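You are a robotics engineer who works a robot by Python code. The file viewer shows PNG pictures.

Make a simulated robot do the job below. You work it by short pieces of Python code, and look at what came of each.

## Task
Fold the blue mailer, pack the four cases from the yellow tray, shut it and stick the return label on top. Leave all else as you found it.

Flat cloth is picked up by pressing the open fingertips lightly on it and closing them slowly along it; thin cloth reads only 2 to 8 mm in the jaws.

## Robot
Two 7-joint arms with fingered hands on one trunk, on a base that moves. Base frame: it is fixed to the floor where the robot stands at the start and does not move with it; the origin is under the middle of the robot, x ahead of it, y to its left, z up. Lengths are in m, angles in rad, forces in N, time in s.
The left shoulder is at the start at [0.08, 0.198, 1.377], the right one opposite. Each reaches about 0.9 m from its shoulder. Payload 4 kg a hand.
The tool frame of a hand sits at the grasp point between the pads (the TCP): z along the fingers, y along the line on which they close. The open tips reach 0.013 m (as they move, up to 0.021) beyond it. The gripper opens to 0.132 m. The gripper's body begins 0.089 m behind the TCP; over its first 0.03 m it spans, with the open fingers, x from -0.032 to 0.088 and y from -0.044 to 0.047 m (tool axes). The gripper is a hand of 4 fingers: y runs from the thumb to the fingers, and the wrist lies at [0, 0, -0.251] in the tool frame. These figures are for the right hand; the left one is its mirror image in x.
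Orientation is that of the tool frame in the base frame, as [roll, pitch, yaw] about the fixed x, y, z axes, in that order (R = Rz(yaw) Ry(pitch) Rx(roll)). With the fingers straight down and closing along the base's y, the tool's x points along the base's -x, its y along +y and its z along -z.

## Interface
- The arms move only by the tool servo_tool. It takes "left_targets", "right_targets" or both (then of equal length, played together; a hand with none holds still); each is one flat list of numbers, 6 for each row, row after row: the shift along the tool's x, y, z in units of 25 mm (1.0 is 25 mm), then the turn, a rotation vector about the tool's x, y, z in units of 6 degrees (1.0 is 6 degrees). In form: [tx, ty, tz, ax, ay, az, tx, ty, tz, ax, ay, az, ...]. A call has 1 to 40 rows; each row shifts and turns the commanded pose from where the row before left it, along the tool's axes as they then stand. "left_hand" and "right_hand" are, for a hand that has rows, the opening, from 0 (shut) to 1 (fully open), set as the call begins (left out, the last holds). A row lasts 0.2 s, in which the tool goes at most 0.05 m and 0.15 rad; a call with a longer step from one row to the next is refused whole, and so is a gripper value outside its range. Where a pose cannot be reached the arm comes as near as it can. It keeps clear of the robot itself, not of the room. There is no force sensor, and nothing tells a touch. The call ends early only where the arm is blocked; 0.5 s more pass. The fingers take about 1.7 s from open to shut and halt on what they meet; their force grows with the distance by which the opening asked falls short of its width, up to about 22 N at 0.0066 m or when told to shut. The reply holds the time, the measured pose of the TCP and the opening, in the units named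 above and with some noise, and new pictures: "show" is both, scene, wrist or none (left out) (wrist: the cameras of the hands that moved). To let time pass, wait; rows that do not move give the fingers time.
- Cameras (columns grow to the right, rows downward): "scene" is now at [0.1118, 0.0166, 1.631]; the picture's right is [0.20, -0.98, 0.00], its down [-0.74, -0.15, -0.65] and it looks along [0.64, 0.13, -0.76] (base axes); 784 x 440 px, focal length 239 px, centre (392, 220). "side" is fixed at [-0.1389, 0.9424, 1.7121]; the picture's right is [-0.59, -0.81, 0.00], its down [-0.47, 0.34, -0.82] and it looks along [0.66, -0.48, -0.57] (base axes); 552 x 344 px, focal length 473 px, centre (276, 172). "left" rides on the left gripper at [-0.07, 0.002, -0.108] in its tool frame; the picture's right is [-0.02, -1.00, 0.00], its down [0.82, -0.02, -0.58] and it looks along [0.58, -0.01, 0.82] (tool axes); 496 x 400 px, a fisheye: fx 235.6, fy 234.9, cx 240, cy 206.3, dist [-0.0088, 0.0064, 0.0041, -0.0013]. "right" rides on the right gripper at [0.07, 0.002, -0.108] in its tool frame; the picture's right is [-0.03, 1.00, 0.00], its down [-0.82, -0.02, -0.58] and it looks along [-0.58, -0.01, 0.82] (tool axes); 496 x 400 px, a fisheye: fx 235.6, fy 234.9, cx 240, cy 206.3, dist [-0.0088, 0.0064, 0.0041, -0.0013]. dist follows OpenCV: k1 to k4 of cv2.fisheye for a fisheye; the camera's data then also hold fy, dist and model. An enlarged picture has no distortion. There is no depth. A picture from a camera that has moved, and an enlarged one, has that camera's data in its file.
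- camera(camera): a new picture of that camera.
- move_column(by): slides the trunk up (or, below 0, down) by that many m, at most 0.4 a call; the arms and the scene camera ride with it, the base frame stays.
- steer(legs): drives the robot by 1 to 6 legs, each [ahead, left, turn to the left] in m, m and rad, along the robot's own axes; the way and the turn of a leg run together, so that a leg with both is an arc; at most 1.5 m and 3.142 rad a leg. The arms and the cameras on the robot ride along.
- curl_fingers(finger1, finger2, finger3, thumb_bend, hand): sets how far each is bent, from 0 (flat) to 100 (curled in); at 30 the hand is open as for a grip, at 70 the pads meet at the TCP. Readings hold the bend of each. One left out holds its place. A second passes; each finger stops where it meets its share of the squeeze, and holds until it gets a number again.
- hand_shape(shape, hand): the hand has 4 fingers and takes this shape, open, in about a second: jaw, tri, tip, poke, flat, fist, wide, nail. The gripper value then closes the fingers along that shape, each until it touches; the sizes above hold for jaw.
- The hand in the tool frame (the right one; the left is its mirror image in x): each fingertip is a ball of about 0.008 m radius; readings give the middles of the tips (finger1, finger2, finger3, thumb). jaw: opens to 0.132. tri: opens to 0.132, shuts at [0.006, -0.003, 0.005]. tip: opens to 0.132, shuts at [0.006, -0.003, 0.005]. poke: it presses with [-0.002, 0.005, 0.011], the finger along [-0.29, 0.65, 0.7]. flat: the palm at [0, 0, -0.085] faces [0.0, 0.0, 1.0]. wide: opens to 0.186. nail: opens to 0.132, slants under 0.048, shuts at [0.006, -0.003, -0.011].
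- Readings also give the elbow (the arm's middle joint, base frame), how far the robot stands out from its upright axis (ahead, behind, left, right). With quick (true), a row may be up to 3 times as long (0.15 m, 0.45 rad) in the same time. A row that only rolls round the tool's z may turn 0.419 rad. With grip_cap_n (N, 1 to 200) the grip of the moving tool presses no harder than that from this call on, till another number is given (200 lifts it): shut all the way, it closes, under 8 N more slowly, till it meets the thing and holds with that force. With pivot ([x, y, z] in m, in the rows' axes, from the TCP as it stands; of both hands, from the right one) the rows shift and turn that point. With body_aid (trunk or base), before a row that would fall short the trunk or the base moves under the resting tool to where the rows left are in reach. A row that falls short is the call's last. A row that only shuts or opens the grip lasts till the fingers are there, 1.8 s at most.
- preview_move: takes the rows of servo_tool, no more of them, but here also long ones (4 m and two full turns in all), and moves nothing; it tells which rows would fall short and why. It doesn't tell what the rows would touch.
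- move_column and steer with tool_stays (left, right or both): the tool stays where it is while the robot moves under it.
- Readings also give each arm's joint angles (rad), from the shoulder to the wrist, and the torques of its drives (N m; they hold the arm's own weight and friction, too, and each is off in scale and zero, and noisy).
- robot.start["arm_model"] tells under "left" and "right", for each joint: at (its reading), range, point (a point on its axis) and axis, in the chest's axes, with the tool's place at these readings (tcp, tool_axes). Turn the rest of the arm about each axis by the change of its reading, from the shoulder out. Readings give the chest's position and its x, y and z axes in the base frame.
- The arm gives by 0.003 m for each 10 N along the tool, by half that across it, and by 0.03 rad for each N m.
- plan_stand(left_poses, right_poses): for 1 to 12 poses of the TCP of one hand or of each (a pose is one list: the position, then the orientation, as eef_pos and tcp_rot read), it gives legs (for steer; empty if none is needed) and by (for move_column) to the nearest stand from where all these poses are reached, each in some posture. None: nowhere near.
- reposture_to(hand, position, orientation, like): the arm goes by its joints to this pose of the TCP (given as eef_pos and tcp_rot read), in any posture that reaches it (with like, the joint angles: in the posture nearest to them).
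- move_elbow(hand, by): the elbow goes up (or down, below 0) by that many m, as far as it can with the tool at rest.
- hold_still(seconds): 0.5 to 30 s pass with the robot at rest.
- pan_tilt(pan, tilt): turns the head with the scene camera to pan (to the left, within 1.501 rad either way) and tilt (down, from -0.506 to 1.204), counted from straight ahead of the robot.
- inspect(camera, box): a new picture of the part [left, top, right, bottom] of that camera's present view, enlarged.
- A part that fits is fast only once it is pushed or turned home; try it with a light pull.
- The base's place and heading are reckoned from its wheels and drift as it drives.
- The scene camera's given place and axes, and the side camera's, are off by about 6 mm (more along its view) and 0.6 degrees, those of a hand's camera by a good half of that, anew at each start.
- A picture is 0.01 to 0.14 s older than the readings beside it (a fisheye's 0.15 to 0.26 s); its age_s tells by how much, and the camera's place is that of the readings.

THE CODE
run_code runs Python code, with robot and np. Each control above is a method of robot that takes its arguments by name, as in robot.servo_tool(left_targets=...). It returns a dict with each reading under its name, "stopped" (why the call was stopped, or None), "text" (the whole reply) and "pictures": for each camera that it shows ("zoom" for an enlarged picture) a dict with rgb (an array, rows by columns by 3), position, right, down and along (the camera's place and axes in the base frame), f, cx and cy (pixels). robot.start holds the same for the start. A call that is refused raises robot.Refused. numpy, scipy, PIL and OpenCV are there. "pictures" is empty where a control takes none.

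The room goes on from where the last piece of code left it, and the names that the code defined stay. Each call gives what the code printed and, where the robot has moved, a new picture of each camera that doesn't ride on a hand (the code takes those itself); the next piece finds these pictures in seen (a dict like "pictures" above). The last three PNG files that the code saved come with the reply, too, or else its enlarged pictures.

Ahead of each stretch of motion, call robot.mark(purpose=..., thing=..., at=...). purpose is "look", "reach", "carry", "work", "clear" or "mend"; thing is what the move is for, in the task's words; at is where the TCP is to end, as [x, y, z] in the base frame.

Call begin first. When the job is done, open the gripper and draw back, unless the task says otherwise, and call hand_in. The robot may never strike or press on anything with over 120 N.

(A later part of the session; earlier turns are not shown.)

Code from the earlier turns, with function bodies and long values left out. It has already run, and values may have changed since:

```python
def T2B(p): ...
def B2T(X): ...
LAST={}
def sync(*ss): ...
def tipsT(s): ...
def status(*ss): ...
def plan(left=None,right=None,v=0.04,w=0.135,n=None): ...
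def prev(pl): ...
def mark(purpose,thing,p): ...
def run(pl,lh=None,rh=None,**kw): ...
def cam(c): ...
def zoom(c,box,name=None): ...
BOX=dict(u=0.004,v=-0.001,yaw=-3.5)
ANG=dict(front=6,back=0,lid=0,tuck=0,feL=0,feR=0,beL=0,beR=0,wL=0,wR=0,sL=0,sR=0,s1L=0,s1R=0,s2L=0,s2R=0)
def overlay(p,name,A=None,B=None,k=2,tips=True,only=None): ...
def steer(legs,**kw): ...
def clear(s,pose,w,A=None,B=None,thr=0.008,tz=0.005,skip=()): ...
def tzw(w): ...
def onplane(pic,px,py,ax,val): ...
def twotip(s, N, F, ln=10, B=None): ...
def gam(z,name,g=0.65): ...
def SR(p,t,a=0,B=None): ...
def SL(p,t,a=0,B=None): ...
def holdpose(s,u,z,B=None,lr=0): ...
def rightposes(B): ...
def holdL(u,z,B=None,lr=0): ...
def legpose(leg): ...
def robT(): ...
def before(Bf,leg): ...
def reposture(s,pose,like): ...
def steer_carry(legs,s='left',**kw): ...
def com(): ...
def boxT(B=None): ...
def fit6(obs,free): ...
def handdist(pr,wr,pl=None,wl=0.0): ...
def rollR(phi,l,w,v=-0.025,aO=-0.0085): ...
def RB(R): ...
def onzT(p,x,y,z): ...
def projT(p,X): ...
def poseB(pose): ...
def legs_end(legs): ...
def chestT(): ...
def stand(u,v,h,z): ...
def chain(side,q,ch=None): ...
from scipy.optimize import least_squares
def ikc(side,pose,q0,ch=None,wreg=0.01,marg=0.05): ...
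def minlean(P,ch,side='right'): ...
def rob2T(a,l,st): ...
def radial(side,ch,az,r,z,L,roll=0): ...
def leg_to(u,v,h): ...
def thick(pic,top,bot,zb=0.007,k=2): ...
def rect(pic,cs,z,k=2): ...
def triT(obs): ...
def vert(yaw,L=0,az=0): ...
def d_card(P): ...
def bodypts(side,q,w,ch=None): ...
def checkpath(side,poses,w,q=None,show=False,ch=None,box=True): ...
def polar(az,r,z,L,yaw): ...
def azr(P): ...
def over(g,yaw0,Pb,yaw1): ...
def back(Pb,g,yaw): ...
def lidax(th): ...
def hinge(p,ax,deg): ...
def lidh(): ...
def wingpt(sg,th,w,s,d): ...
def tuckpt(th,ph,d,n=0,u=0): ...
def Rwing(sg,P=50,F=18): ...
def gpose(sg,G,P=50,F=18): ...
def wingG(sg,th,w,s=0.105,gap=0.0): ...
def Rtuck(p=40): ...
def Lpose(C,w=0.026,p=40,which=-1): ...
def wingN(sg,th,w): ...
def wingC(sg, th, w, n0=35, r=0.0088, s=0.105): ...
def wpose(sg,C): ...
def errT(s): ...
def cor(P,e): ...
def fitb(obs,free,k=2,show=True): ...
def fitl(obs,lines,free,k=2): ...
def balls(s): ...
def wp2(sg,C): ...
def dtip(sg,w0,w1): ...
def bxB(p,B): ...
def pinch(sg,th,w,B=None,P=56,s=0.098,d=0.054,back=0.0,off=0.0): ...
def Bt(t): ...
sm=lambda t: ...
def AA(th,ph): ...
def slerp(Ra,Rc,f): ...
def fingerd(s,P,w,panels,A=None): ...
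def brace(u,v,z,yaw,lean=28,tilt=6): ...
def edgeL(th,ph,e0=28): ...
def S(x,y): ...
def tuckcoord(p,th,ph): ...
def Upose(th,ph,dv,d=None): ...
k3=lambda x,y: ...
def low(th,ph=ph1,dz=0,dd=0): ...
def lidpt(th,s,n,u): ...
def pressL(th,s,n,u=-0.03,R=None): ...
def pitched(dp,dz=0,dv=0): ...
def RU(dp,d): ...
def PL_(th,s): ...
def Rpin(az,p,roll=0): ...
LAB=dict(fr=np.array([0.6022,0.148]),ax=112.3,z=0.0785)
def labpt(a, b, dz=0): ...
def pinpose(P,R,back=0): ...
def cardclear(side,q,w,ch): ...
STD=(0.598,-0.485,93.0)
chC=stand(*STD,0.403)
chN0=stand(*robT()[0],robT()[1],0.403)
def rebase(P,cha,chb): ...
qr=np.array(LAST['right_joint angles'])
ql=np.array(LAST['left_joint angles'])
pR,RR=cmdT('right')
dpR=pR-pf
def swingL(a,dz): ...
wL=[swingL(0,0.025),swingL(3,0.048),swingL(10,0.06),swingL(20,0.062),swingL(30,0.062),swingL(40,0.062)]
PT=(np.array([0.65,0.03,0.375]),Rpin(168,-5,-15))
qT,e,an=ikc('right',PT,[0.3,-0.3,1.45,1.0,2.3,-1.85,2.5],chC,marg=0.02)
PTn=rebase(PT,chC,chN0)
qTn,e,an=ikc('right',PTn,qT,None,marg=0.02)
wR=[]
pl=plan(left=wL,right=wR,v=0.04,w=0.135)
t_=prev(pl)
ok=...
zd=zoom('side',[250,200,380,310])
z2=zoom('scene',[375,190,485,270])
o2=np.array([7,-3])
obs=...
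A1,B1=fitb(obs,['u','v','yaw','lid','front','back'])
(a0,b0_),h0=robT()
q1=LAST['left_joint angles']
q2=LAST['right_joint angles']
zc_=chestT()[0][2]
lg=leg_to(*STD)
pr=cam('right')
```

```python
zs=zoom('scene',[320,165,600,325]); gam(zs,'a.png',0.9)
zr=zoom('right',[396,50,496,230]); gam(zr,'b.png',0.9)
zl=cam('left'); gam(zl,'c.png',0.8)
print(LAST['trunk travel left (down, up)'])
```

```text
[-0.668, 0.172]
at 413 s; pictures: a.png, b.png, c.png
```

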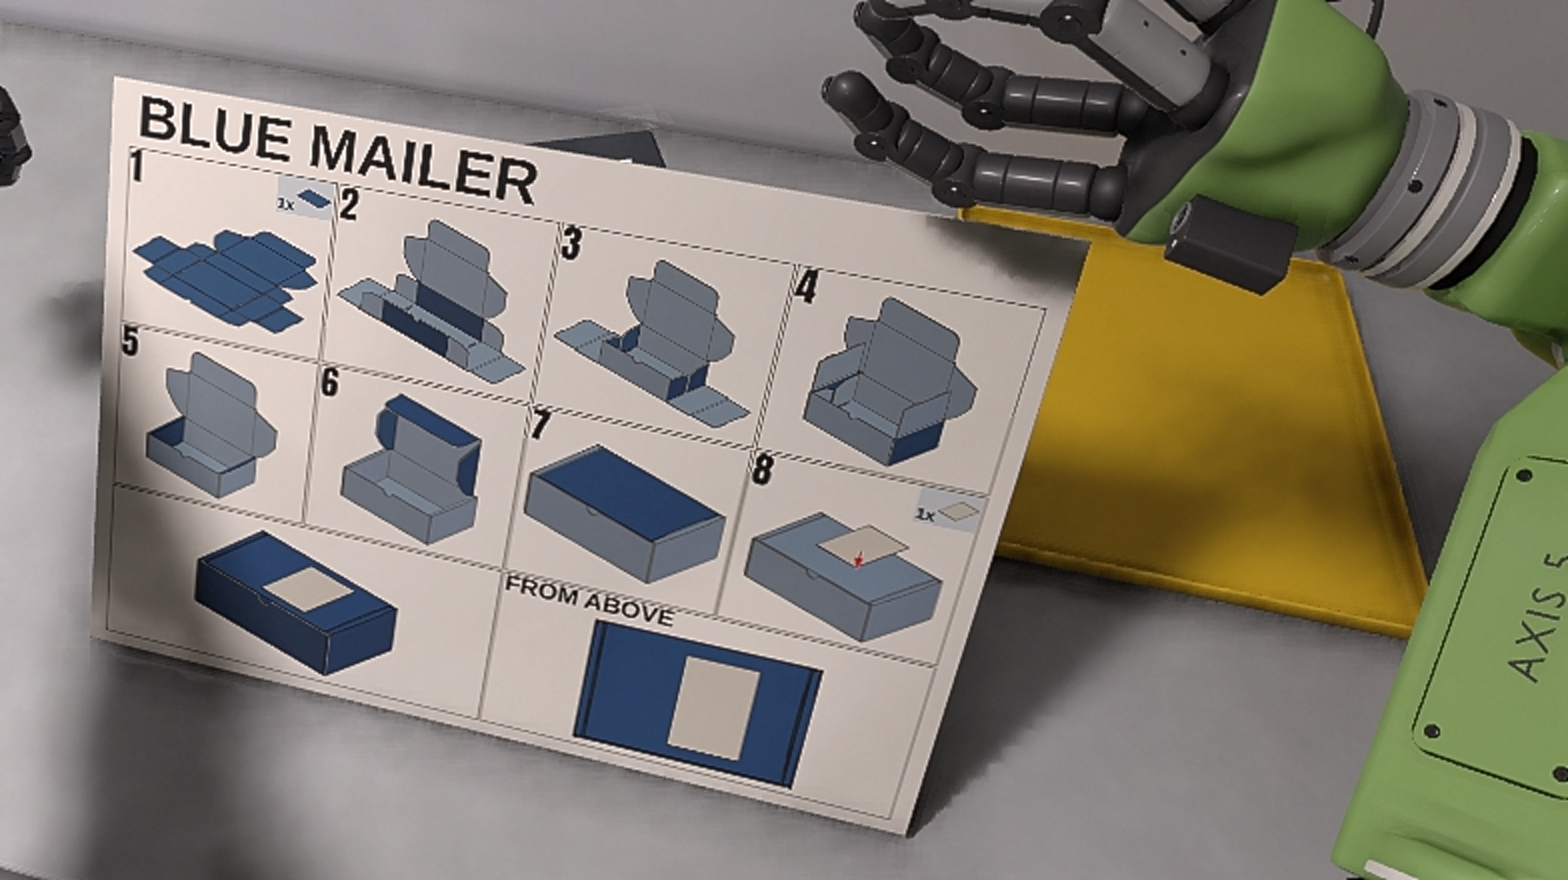

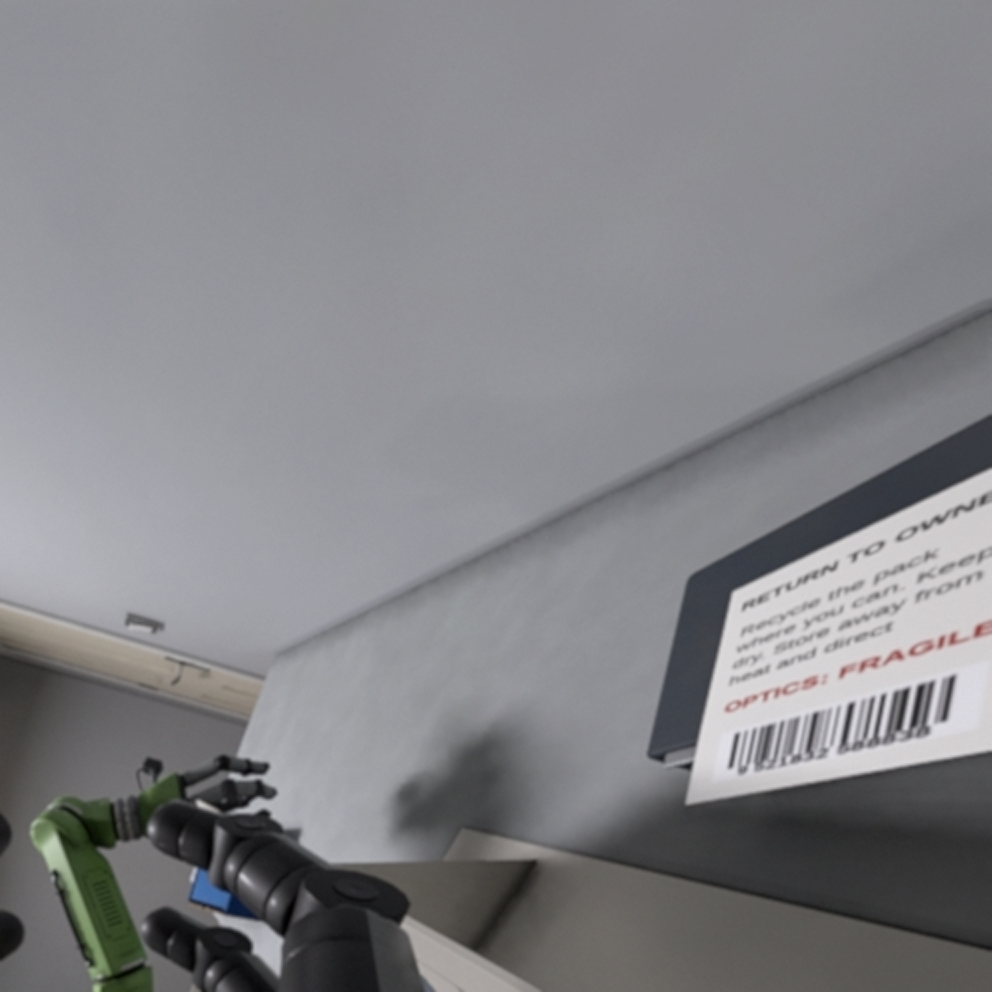

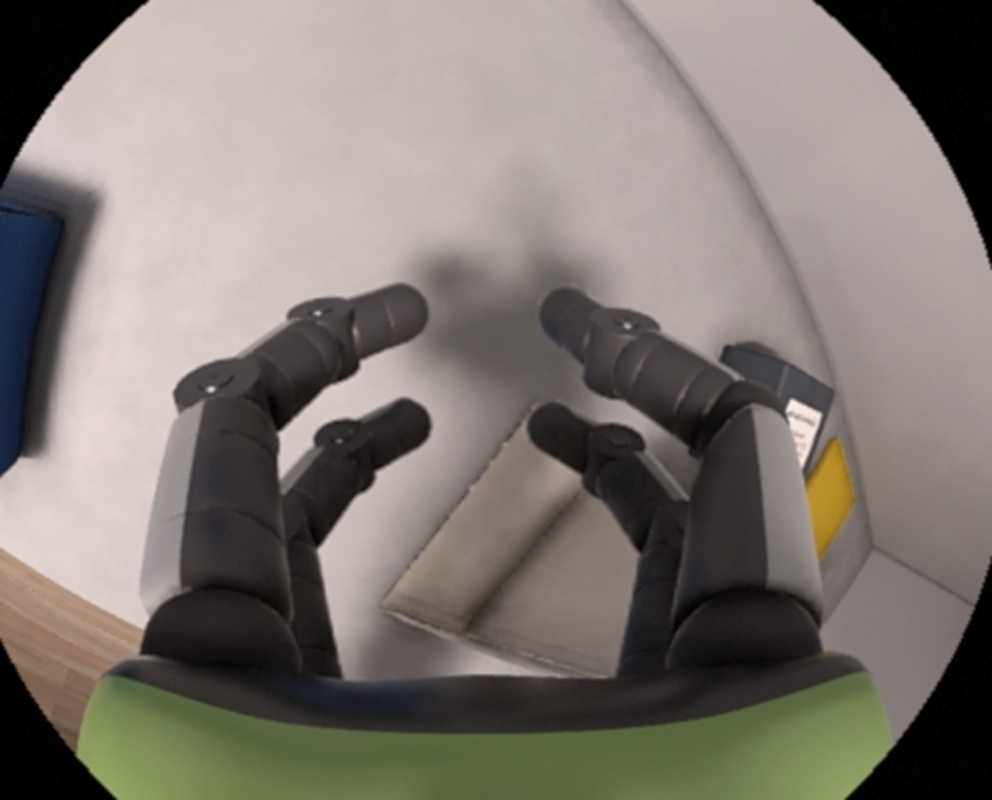

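```python
print('card foot L',np.round(onzT(zs,90/2,637/2,0.005),4),'R',np.round(onzT(zs,908/2,835/2,0.005),4))
for z_ in (0.26,0.267,0.274): print(z_,'top L',np.round(onzT(zs,115/2,77/2,z_),4),'R',np.round(onzT(zs,1091/2,242/2,z_),4))
print('disp BR',np.round(onzT(zs,652/2,131/2,0.076),4),'lab BR',np.round(onzT(zs,631/2,159/2,0.0785),4))
print('tray FR?',np.round(onzT(zs,1000/2,545/2,0.02),4),np.round(onzT(zs,1340/2,268/2,0.02),4),np.round(onzT(zs,960/2,208/2,0.02),4))
for nm,(x,y),z in [('lab BL',(732,592),0.0785),('lab FL',(686,804),0.0785),('free edge pt',(990,752),0.0785),('back edge pt',(990,470),0.0785),('disp BL',(691,577),0.076),('disp FL',(649,757),0.076),('bar',(665,766),0.076),('plate',(464,828),0.007),('plate edge',(990,945),0.007),('gusset',(537,861),0.007)]:
    print(nm,np.round(onzT(zr,x/2,y/2,z),4))
print(np.round(B2T(zr['position']),3))
overlay(zs,'a.png',only=('lid',))
```

```text
card foot L [ 0.3192 -0.1084  0.005 ] R [ 0.7456 -0.1093  0.005 ]
0.26 top L [0.3143 0.0518 0.26  ] R [0.7481 0.0504 0.26  ]
0.267 top L [0.3187 0.0442 0.267 ] R [0.7449 0.0428 0.267 ]
0.274 top L [0.3231 0.0365 0.274 ] R [0.7417 0.0351 0.274 ]
disp BR [0.5617 0.2866 0.076 ] lab BR [0.552  0.2538 0.0785]
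tray FR? [0.7902 0.058  0.02  ] [1.0145 0.3265 0.02  ] [0.7747 0.3237 0.02  ]
lab BL [0.4789 0.2162 0.0785]
lab FL [0.5244 0.1108 0.0785]
free edge pt [0.5904 0.1379 0.0785]
back edge pt [0.5355 0.2398 0.0785]
disp BL [0.4512 0.2317 0.076 ]
disp FL [0.4923 0.1339 0.076 ]
bar [0.5024 0.1294 0.076 ]
plate [0.324  0.0786 0.007 ]
plate edge [0.5905 0.0802 0.007 ]
gusset [0.4071 0.0667 0.007 ]
[0.762 0.063 0.382]
at 413 s; pictures: a.png
```

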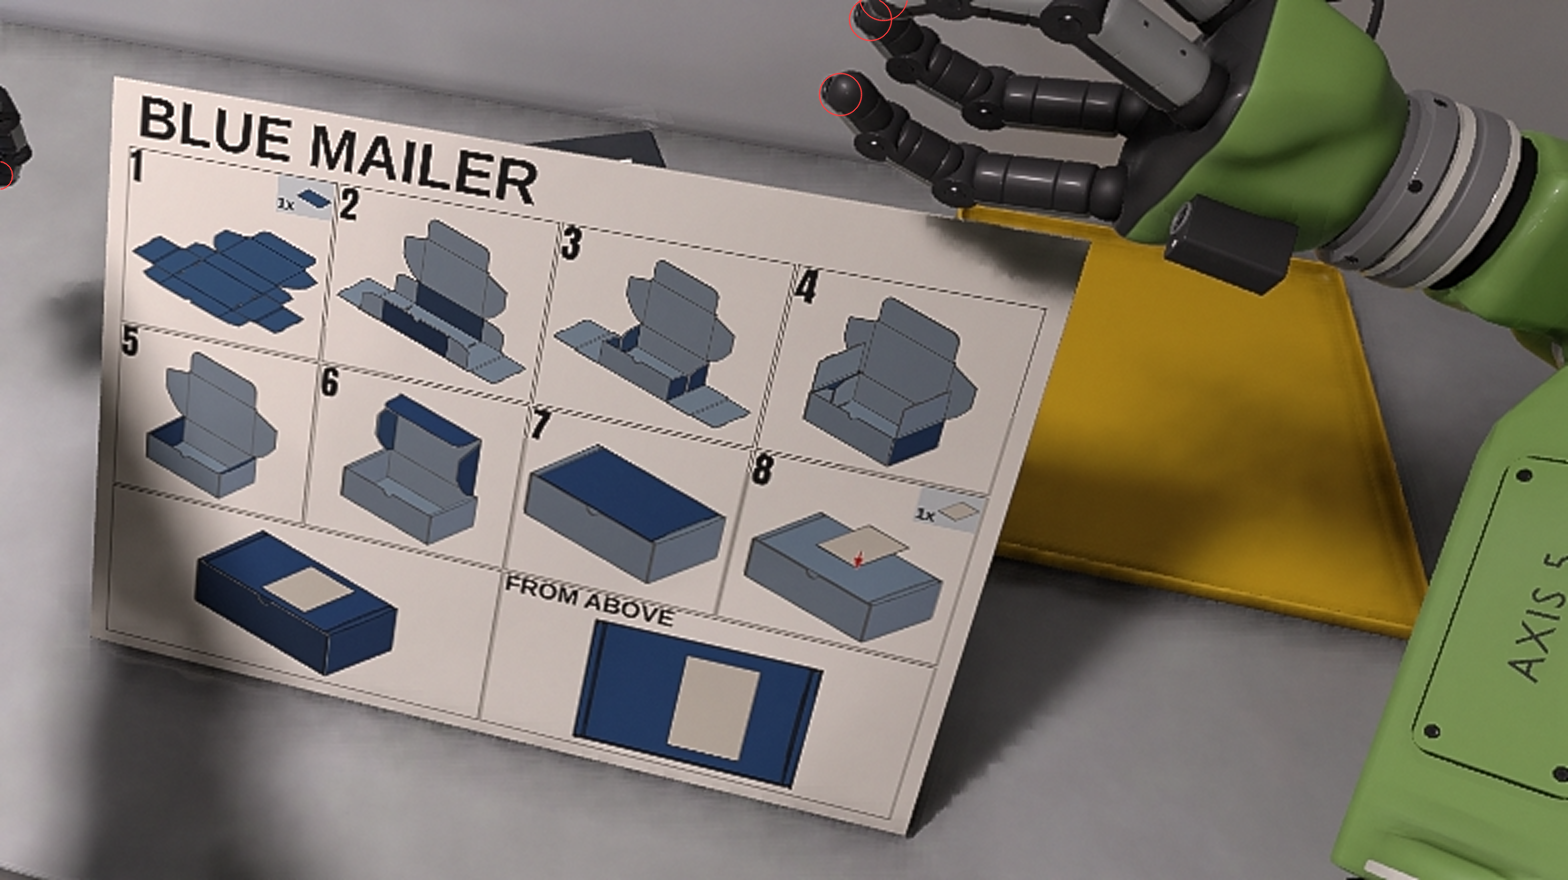

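```python
def d_card(P):
    u=np.clip(P[0],0.319,0.748); best=9
    for a,b in [((-0.109,0.005),(0.044,0.268)),((0.044,0.268),(0.069,0.005))]:
        a=np.array(a);b=np.array(b);x=np.array(P[1:]);t=np.clip((x-a)@(b-a)/((b-a)@(b-a)),0,1)
        best=min(best,np.hypot(P[0]-u,np.linalg.norm(x-a-t*(b-a))))
    return best
LAB.update(fr=np.array([0.595,0.141]),ax=112.7,z=0.0785)
Rg=Rpin(181,11)
PG=pinpose(labpt(0.0105,0.013),Rg); PRE=pinpose(labpt(0.0105,0.013),Rg,0.042)
wps=[(np.array([0.642,0.085,0.372]),Rpin(170,-4,-13)),(np.array([0.648,0.13,0.35]),Rpin(173,-1,-10)),(np.array([0.65,0.142,0.29]),Rpin(177,3,-5)),(np.array([0.648,0.138,0.20]),Rpin(180,8,-1)),(np.array([0.642,0.133,0.135]),Rg)]
pl=plan(right=wps,v=0.03,w=0.1); t_=prev(pl); print(len(pl['right']),t_[:30])
q=LAST['right_joint angles']
for P in pl['right']+[PRE,PG]:
    q,e,an=ikc('right',P,q,None,marg=0.0)
    print(np.round(P[0],3),np.round(q,2),round(e*1000,1),cardclear('right',q,0.03,None))
print(prev(plan(right=wps+[PRE,PG]))[:200])
assert t_.startswith('every')
mark('reach','return label',PG[0])
r=run(pl,rh=0.2); status('right')
pr1=cam('right'); gam(pr1,'c.png')
zr1=zoom('right',[250,20,480,260]); gam(zr1,'b.png',0.9)
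zs=zoom('scene',[440,170,640,330]); gam(zs,'a.png',0.8)
```

```text
12 every row is in reach
right fi
[0.639 0.04  0.374] [ 0.31 -0.29  1.62  0.75  2.29 -1.92  2.45] 0.0 ('hand 44 far+f1', 'arm 118 fore', 'table 171 l2')
[0.641 0.069 0.373] [ 0.29 -0.1   1.52  0.63  2.3  -1.94  2.45] 0.0 ('hand 42 far+f1', 'arm 106 fore', 'table 178 l2')
[0.644 0.097 0.366] [ 0.28  0.08  1.41  0.52  2.3  -1.98  2.45] 0.0 ('hand 46 body', 'arm 97 fore', 'table 182 l2')
[0.647 0.124 0.353] [ 0.28  0.26  1.27  0.41  2.31 -2.03  2.45] 0.0 ('hand 55 body', 'arm 92 fore', 'table 192 l2')
[0.649 0.134 0.328] [ 0.27  0.35  1.18  0.35  2.32 -2.1   2.45] 0.0 ('hand 55 body', 'arm 85 fore', 'table 190 l2')
[0.65  0.14  0.299] [ 0.27  0.42  1.09  0.3   2.32 -2.16  2.45] 0.0 ('hand 57 block', 'arm 81 fore', 'table 193 l2')
[0.65  0.141 0.269] [ 0.27  0.44  1.03  0.27  2.3  -2.2   2.44] 0.0 ('hand 48 block', 'arm 78 fore', 'table 191 l3')
[0.649 0.14  0.24 ] [ 0.27  0.45  0.98  0.25  2.28 -2.22  2.41] 0.0 ('hand 45 block', 'arm 75 fore', 'table 180 l3')
[0.648 0.138 0.21 ] [ 0.26  0.47  0.93  0.24  2.25 -2.24  2.38] 0.0 ('hand 43 block', 'arm 71 fore', 'table 169 l3')
[0.646 0.137 0.181] [ 0.26  0.48  0.87  0.23  2.21 -2.23  2.34] 0.0 ('hand 40 block', 'arm 67 fore', 'table 153 wrist')
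[0.643 0.134 0.151] [ 0.25  0.49  0.81  0.23  2.17 -2.22  2.28] 0.0 ('hand 35 block', 'arm 62 fore', 'table 128 wrist')
[0.642 0.133 0.135] [ 0.25  0.5   0.77  0.23  2.14 -2.21  2.24] 0.0 ('hand 33 block', 'arm 60 fore', 'table 114 wrist')
[0.625 0.128 0.079] [ 0.22  0.53  0.61  0.24  2.08 -2.12  2.08] 0.0 ('hand 20 block', 'arm 45 l3', 'table 59 wrist')
[0.584 0.128 0.079] [ 0.14  0.48  0.64  0.28  2.04 -2.02  2.06] 0.0 ('hand 20 block', 'arm 17 fore', 'table 59 wrist')
every row is in reach
right fingertips at the last pose, as now bent (base frame): [[0.963, -0.15, 0.906], [0.93, -0.164, 0.906], [0.926, -0.154, 0.961], [0.959, -0.14, 0.961]]
t 416.0 stopped None
right p [0.6422 0.1312 0.1358] err mm [ 0.2 -1.8  0.8] rot err deg [ 0.2  0.2 -0. ] w 0.0256 jaw [62.0, 62.0, 62.0, 63.0]
  q [0.248, 0.468, 0.824, 0.216, 2.149, -2.213, 2.246] tq [-0.33, 16.97, 11.32, 7.54, 0.95, 0.71, -0.04]
  tips [[0.6404, 0.1486, 0.1144], [0.6413, 0.1139, 0.114], [0.6331, 0.1128, 0.1557], [0.6332, 0.1488, 0.1552]]
at 416 s; pictures: scene, side, c.png, b.png, a.png
```

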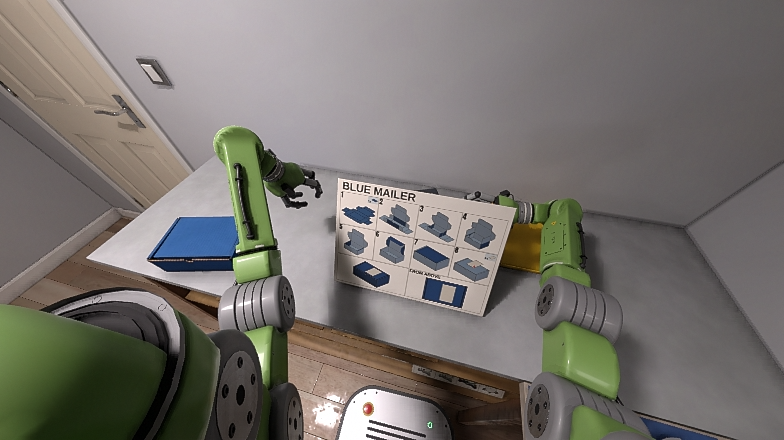

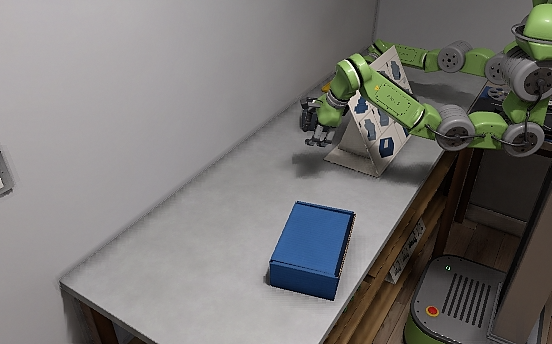

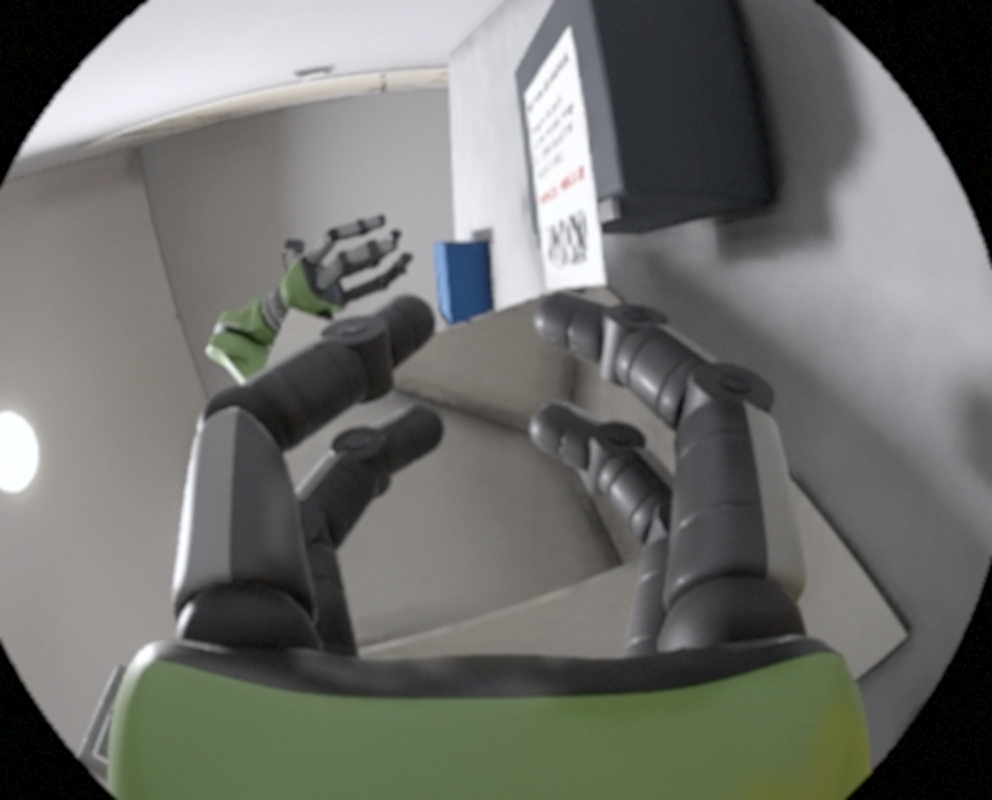

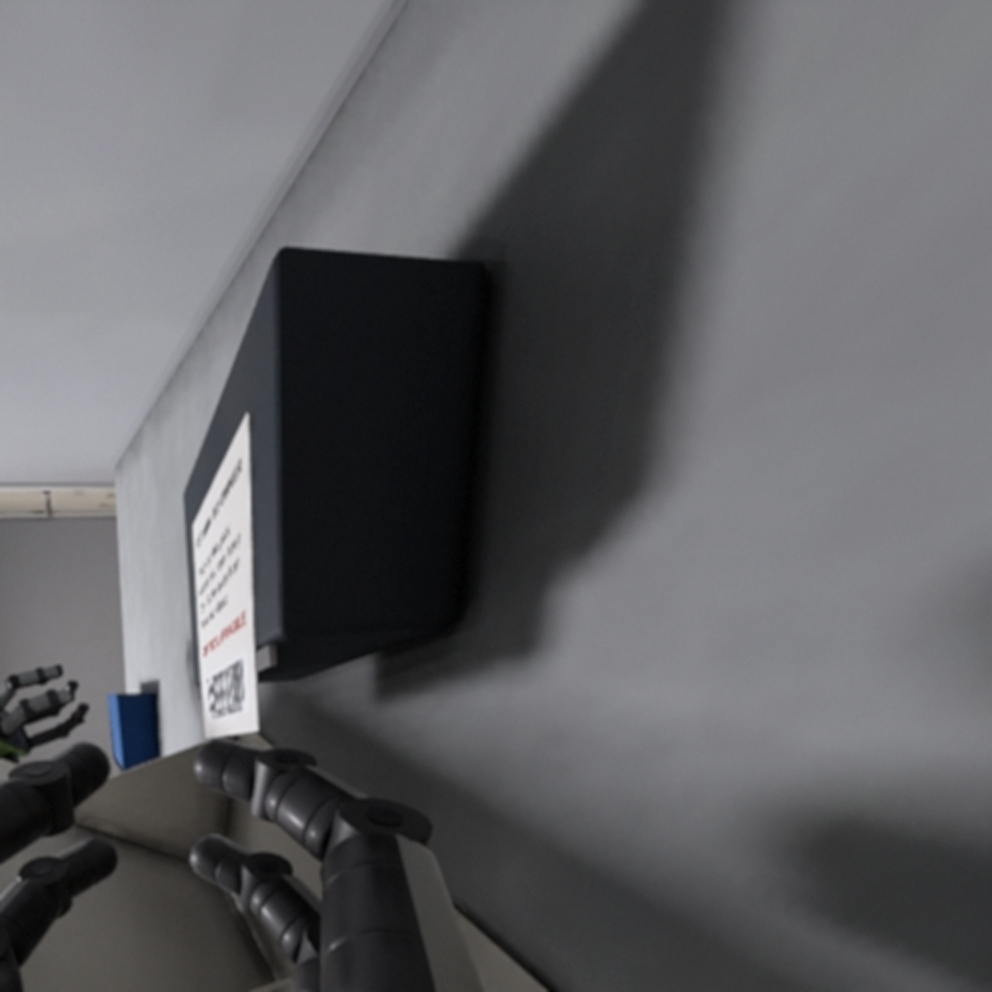

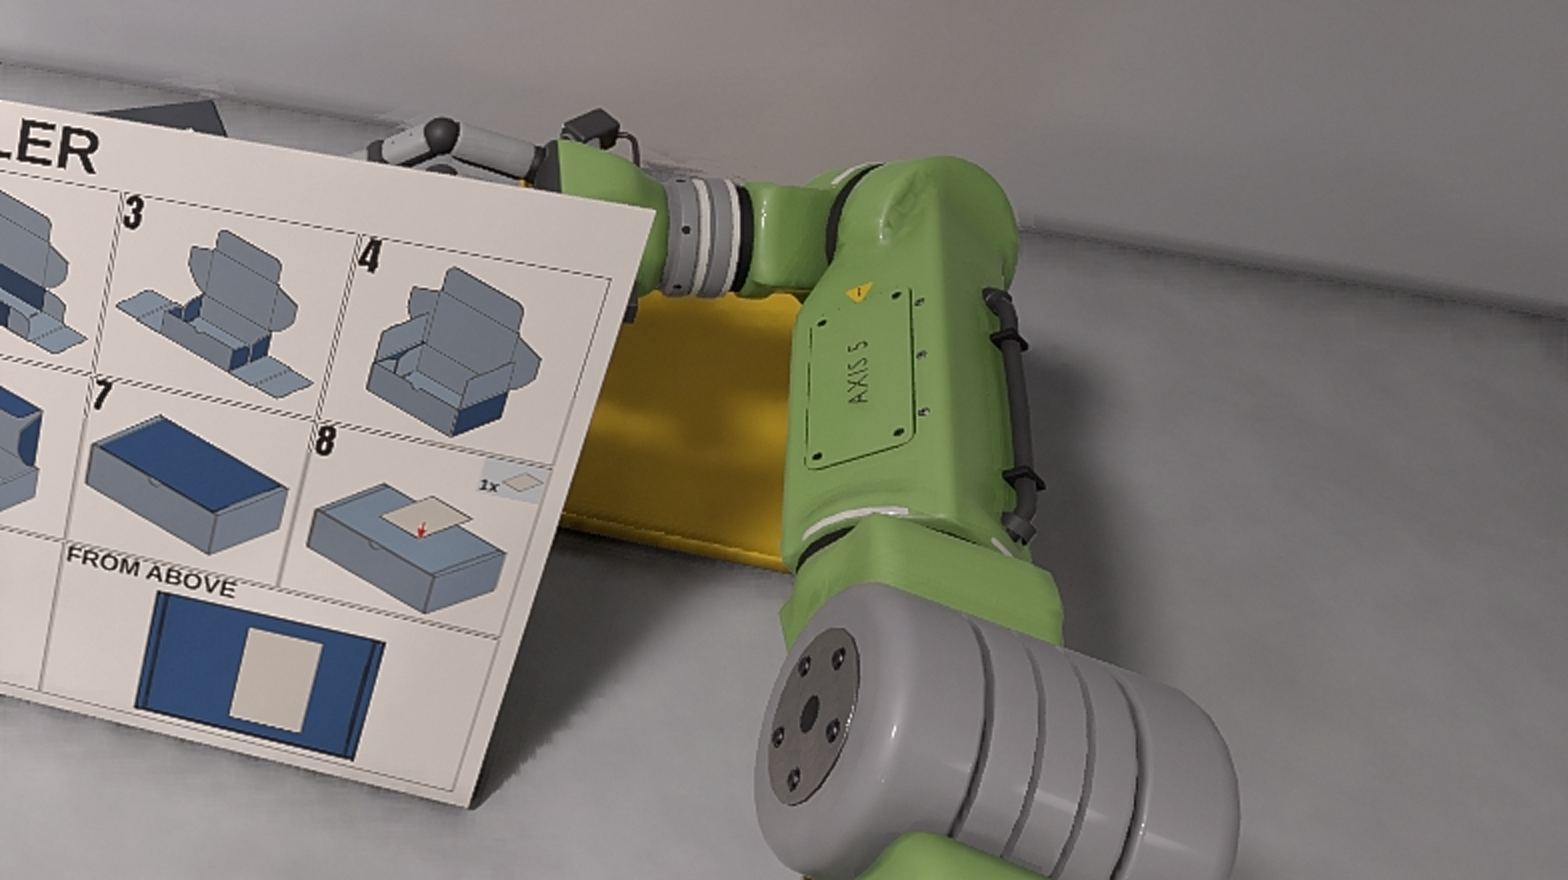

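```python
zr2=zoom('right',[255,75,335,160]); gam(zr2,'a.png',0.7)
zr3=zoom('right',[250,5,310,65]); gam(zr3,'b.png',0.7)
print(np.round(B2T(zr2['position']),4))
```

```text
[0.7513 0.2037 0.157 ]
at 416 s; pictures: a.png, b.png
```

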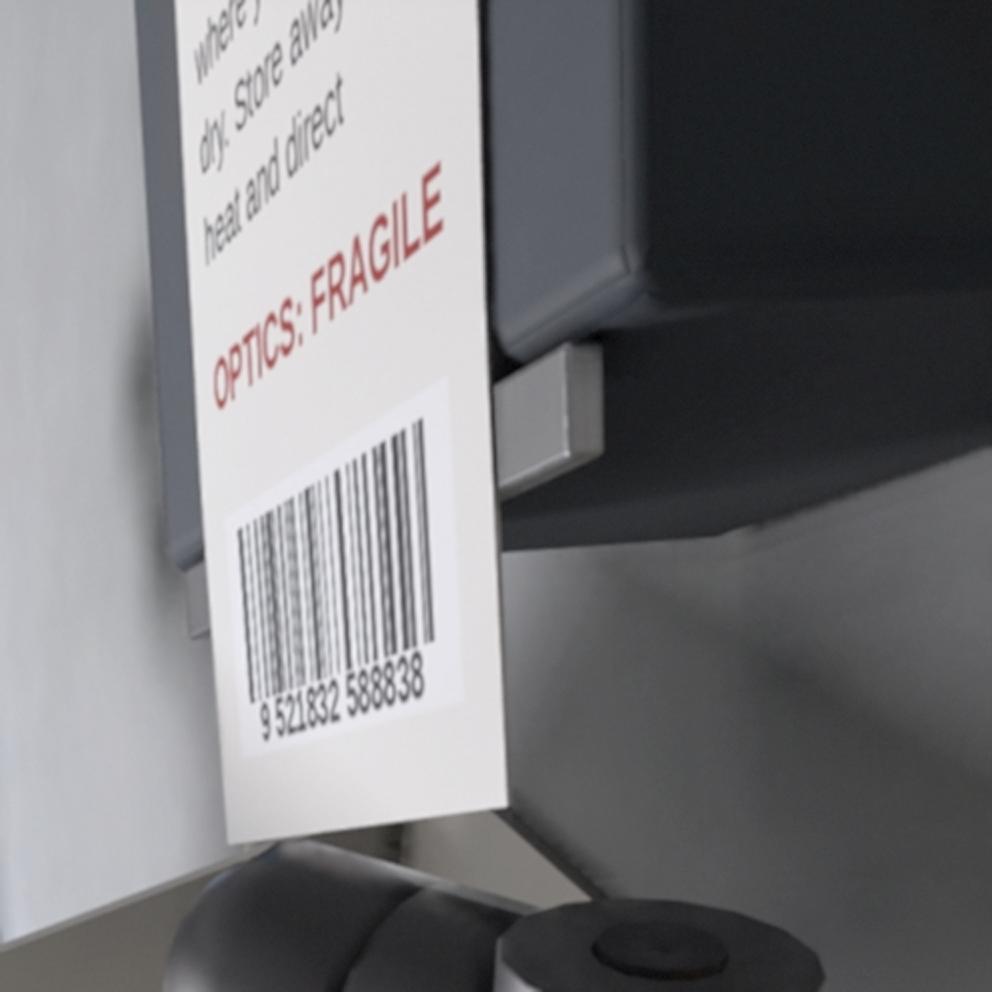

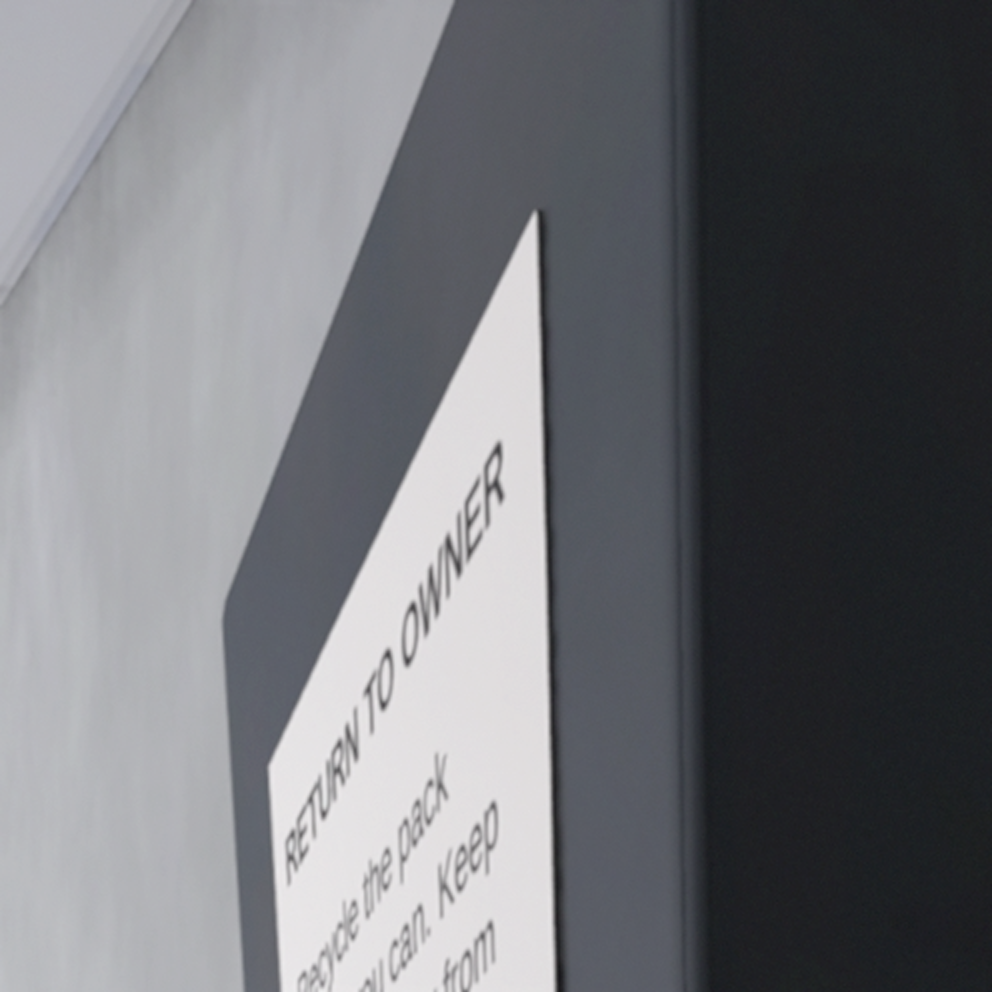

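```python
print('FL',triT([(zr,686/2,804/2),(zr2,229/2,843/2)]),'BL',triT([(zr,732/2,592/2),(zr3,269/2,766/2)]))
obsL=[(zr,686,804,0,1),(zr,732,592,1,1),(zr2,229,843,0,1),(zr2,507,806,0,0),(zr3,269,766,1,1),(zr3,536,210,1,0)]
def fl(x):
    u,v,z,ax,Lg,W=x; t=np.radians(ax); out=[]
    for pic,px,py,a,b in obsL:
        P=np.r_[np.array([u,v])+a*Lg*np.array([np.cos(t),np.sin(t)])+b*W*np.array([-np.sin(t),np.cos(t)]),z]
        out+=list((projT(pic,P)-np.array([px,py])/2)*np.linalg.norm(T2B(P)-pic['position'])/pic['f']*1000)
    return np.r_[out,(Lg-0.1165)*500,(W-0.076)*500]
s_=least_squares(fl,[0.595,0.141,0.0785,112.7,0.1165,0.076]); print(np.round(s_.x,4),np.round(fl(s_.x),1))
zL=s_.x[2]
LAB.update(fr=s_.x[:2].copy(),ax=s_.x[3],z=zL)
def labco(P):
    t=np.radians(LAB['ax']); d=P[:2]-LAB['fr']; return np.round([d@[np.cos(t),np.sin(t)],d@[-np.sin(t),np.cos(t)],P[2]-LAB['z']],4)
for nm,(x,y),dz in [('bar FR top',(571,458),-0.002),('bar BR top',(565,343),-0.002),('bar FL top',(190,638),-0.002),('disp FR top',(630,272),-0.001)]:
    print(nm,labco(onzT(zr2,x/2,y/2,zL+dz)))
print('tips err',errT('right'))
overlay(pr1,'c.png',only=('lid',))
```

```text
FL (array([0.5242, 0.111 , 0.0784]), array([0.0002, 0.0002])) BL (array([0.4792, 0.2162, 0.079 ]), array([0.0002, 0.0002]))
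[  0.594    0.1407   0.0788 113.418    0.115    0.0755] [-0.  -0.  -0.2 -0.5 -0.1  0.7  0.2 -0.2  0.2  0.1  0.4  0.2 -0.7 -0.2]
bar FR top [ 0.0246 -0.0081 -0.002 ]
bar BR top [ 0.0328 -0.0076 -0.002 ]
bar FL top [ 0.0254  0.0919 -0.002 ]
disp FR top [ 0.0343 -0.0195 -0.001 ]
tips err [ 0.0002 -0.0018  0.0008]
at 416 s; pictures: c.png
```

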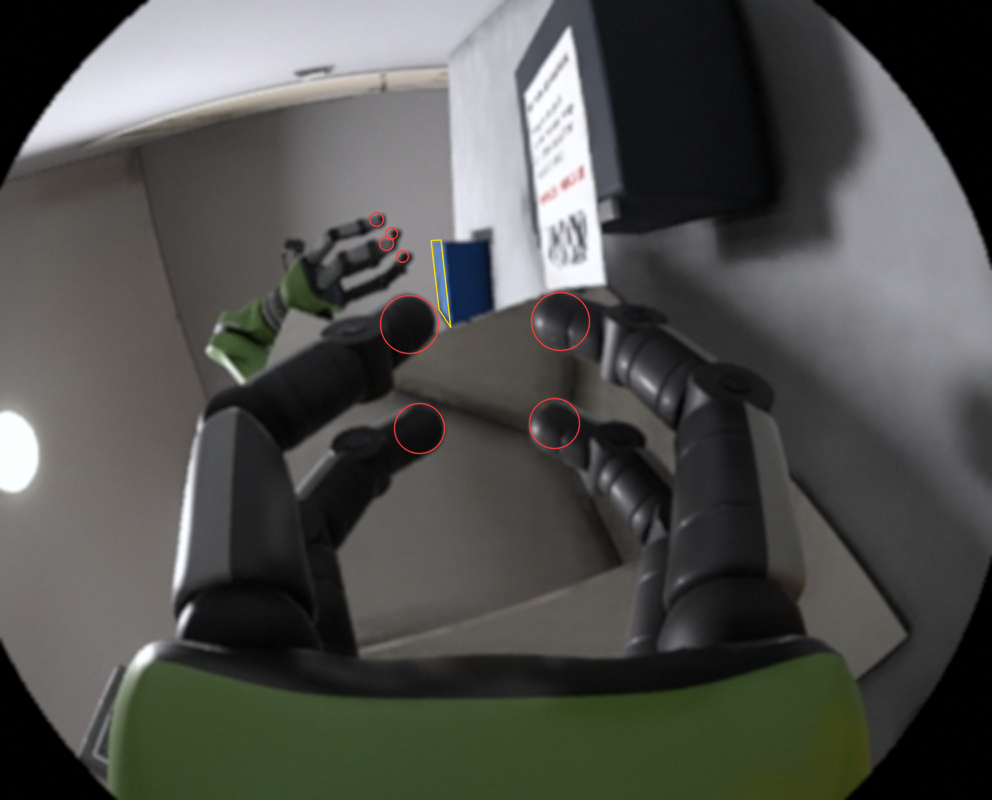

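```python
Rg=Rpin(181,9); eR=np.array([0.0005,-0.001,0.0008])
PINP=labpt(0.0112,0.013,0.0003)
PG=cor(pinpose(PINP,Rg),eR); PRE=cor(pinpose(PINP,Rg,0.036),eR)
wps=[(PRE[0]+[0.008,0.001,0.022],Rg),(PRE[0]+[0.001,0,0.005],Rg),(PRE[0]+[-0.008,0,0.0],Rg),PG]
pl=plan(right=wps,v=0.016,w=0.1); t_=prev(pl); print(len(pl['right']),t_[:30])
q=LAST['right_joint angles']
for P in pl['right']:
    q,e,an=ikc('right',P,q,None,marg=0.0)
    print(np.round(P[0],3),labco(P[0]+P[1]@[0.018,0.021,0.005]),labco(P[0]+P[1]@[0.018,-0.021,0.005]),cardclear('right',q,0.026,None))
assert t_.startswith('every')
mark('reach','return label',PG[0])
r=run(pl); status('right'); print([labco(t) for t in tipsT('right')])
zr2=zoom('right',[170,40,340,230]); gam(zr2,'b.png',0.7)
zs=zoom('scene',[440,170,640,330]); gam(zs,'a.png',0.8)
zd=zoom('side',[295,85,365,140]); gam(zd,'c.png',0.7)
```

```text
7 every row is in reach
right fi
[0.638 0.132 0.127] [-0.0082 -0.0433  0.027 ] [-0.0053 -0.0362  0.0683] ('hand 30 block', 'arm 57 fore', 'table 105 wrist')
[0.632 0.131 0.114] [-0.0064 -0.0366  0.0131] [-0.0037 -0.03    0.0545] ('hand 27 block', 'arm 52 fore', 'table 89 wrist')
[0.625 0.13  0.1  ] [-0.0046 -0.03   -0.0008] [-0.0021 -0.0239  0.0407] ('hand 24 block', 'arm 47 l3', 'table 72 wrist')
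[0.619 0.13  0.085] [-0.003  -0.0243 -0.015 ] [-0.0005 -0.0182  0.0265] ('hand 22 block', 'arm 42 l3', 'table 58 wrist')
[0.606 0.129 0.079] [ 0.0021 -0.0121 -0.0212] [ 0.0046 -0.006   0.0202] ('hand 21 block', 'arm 34 fore', 'table 52 wrist')
[0.591 0.129 0.079] [ 0.0079  0.0022 -0.0212] [0.0104 0.0083 0.0202] ('hand 21 block', 'arm 23 fore', 'table 52 wrist')
[0.582 0.129 0.079] [ 0.0111  0.01   -0.0212] [0.0136 0.0161 0.0202] ('hand 20 block', 'arm 17 fore', 'table 52 wrist')
t 417.9 stopped None
right p [0.5826 0.1279 0.0782] err mm [ 0.3 -1.1 -0.9] rot err deg [-0.1  0.   0. ] w 0.0256 jaw [62.0, 62.0, 62.0, 63.0]
  q [0.143, 0.482, 0.634, 0.271, 2.073, -2.03, 2.044] tq [-0.59, 18.55, 12.12, 7.36, 1.13, 0.5, -0.04]
  tips [[0.5801, 0.1452, 0.0568], [0.5811, 0.1105, 0.0566], [0.5743, 0.1096, 0.0985], [0.5742, 0.1456, 0.0978]]
[array([ 0.0096,  0.011 , -0.0221]), array([-0.0226,  0.0239, -0.0223]), array([-0.0208,  0.0305,  0.0197]), array([0.0123, 0.0162, 0.0189])]
at 418 s; pictures: scene, side, b.png, a.png, c.png
```

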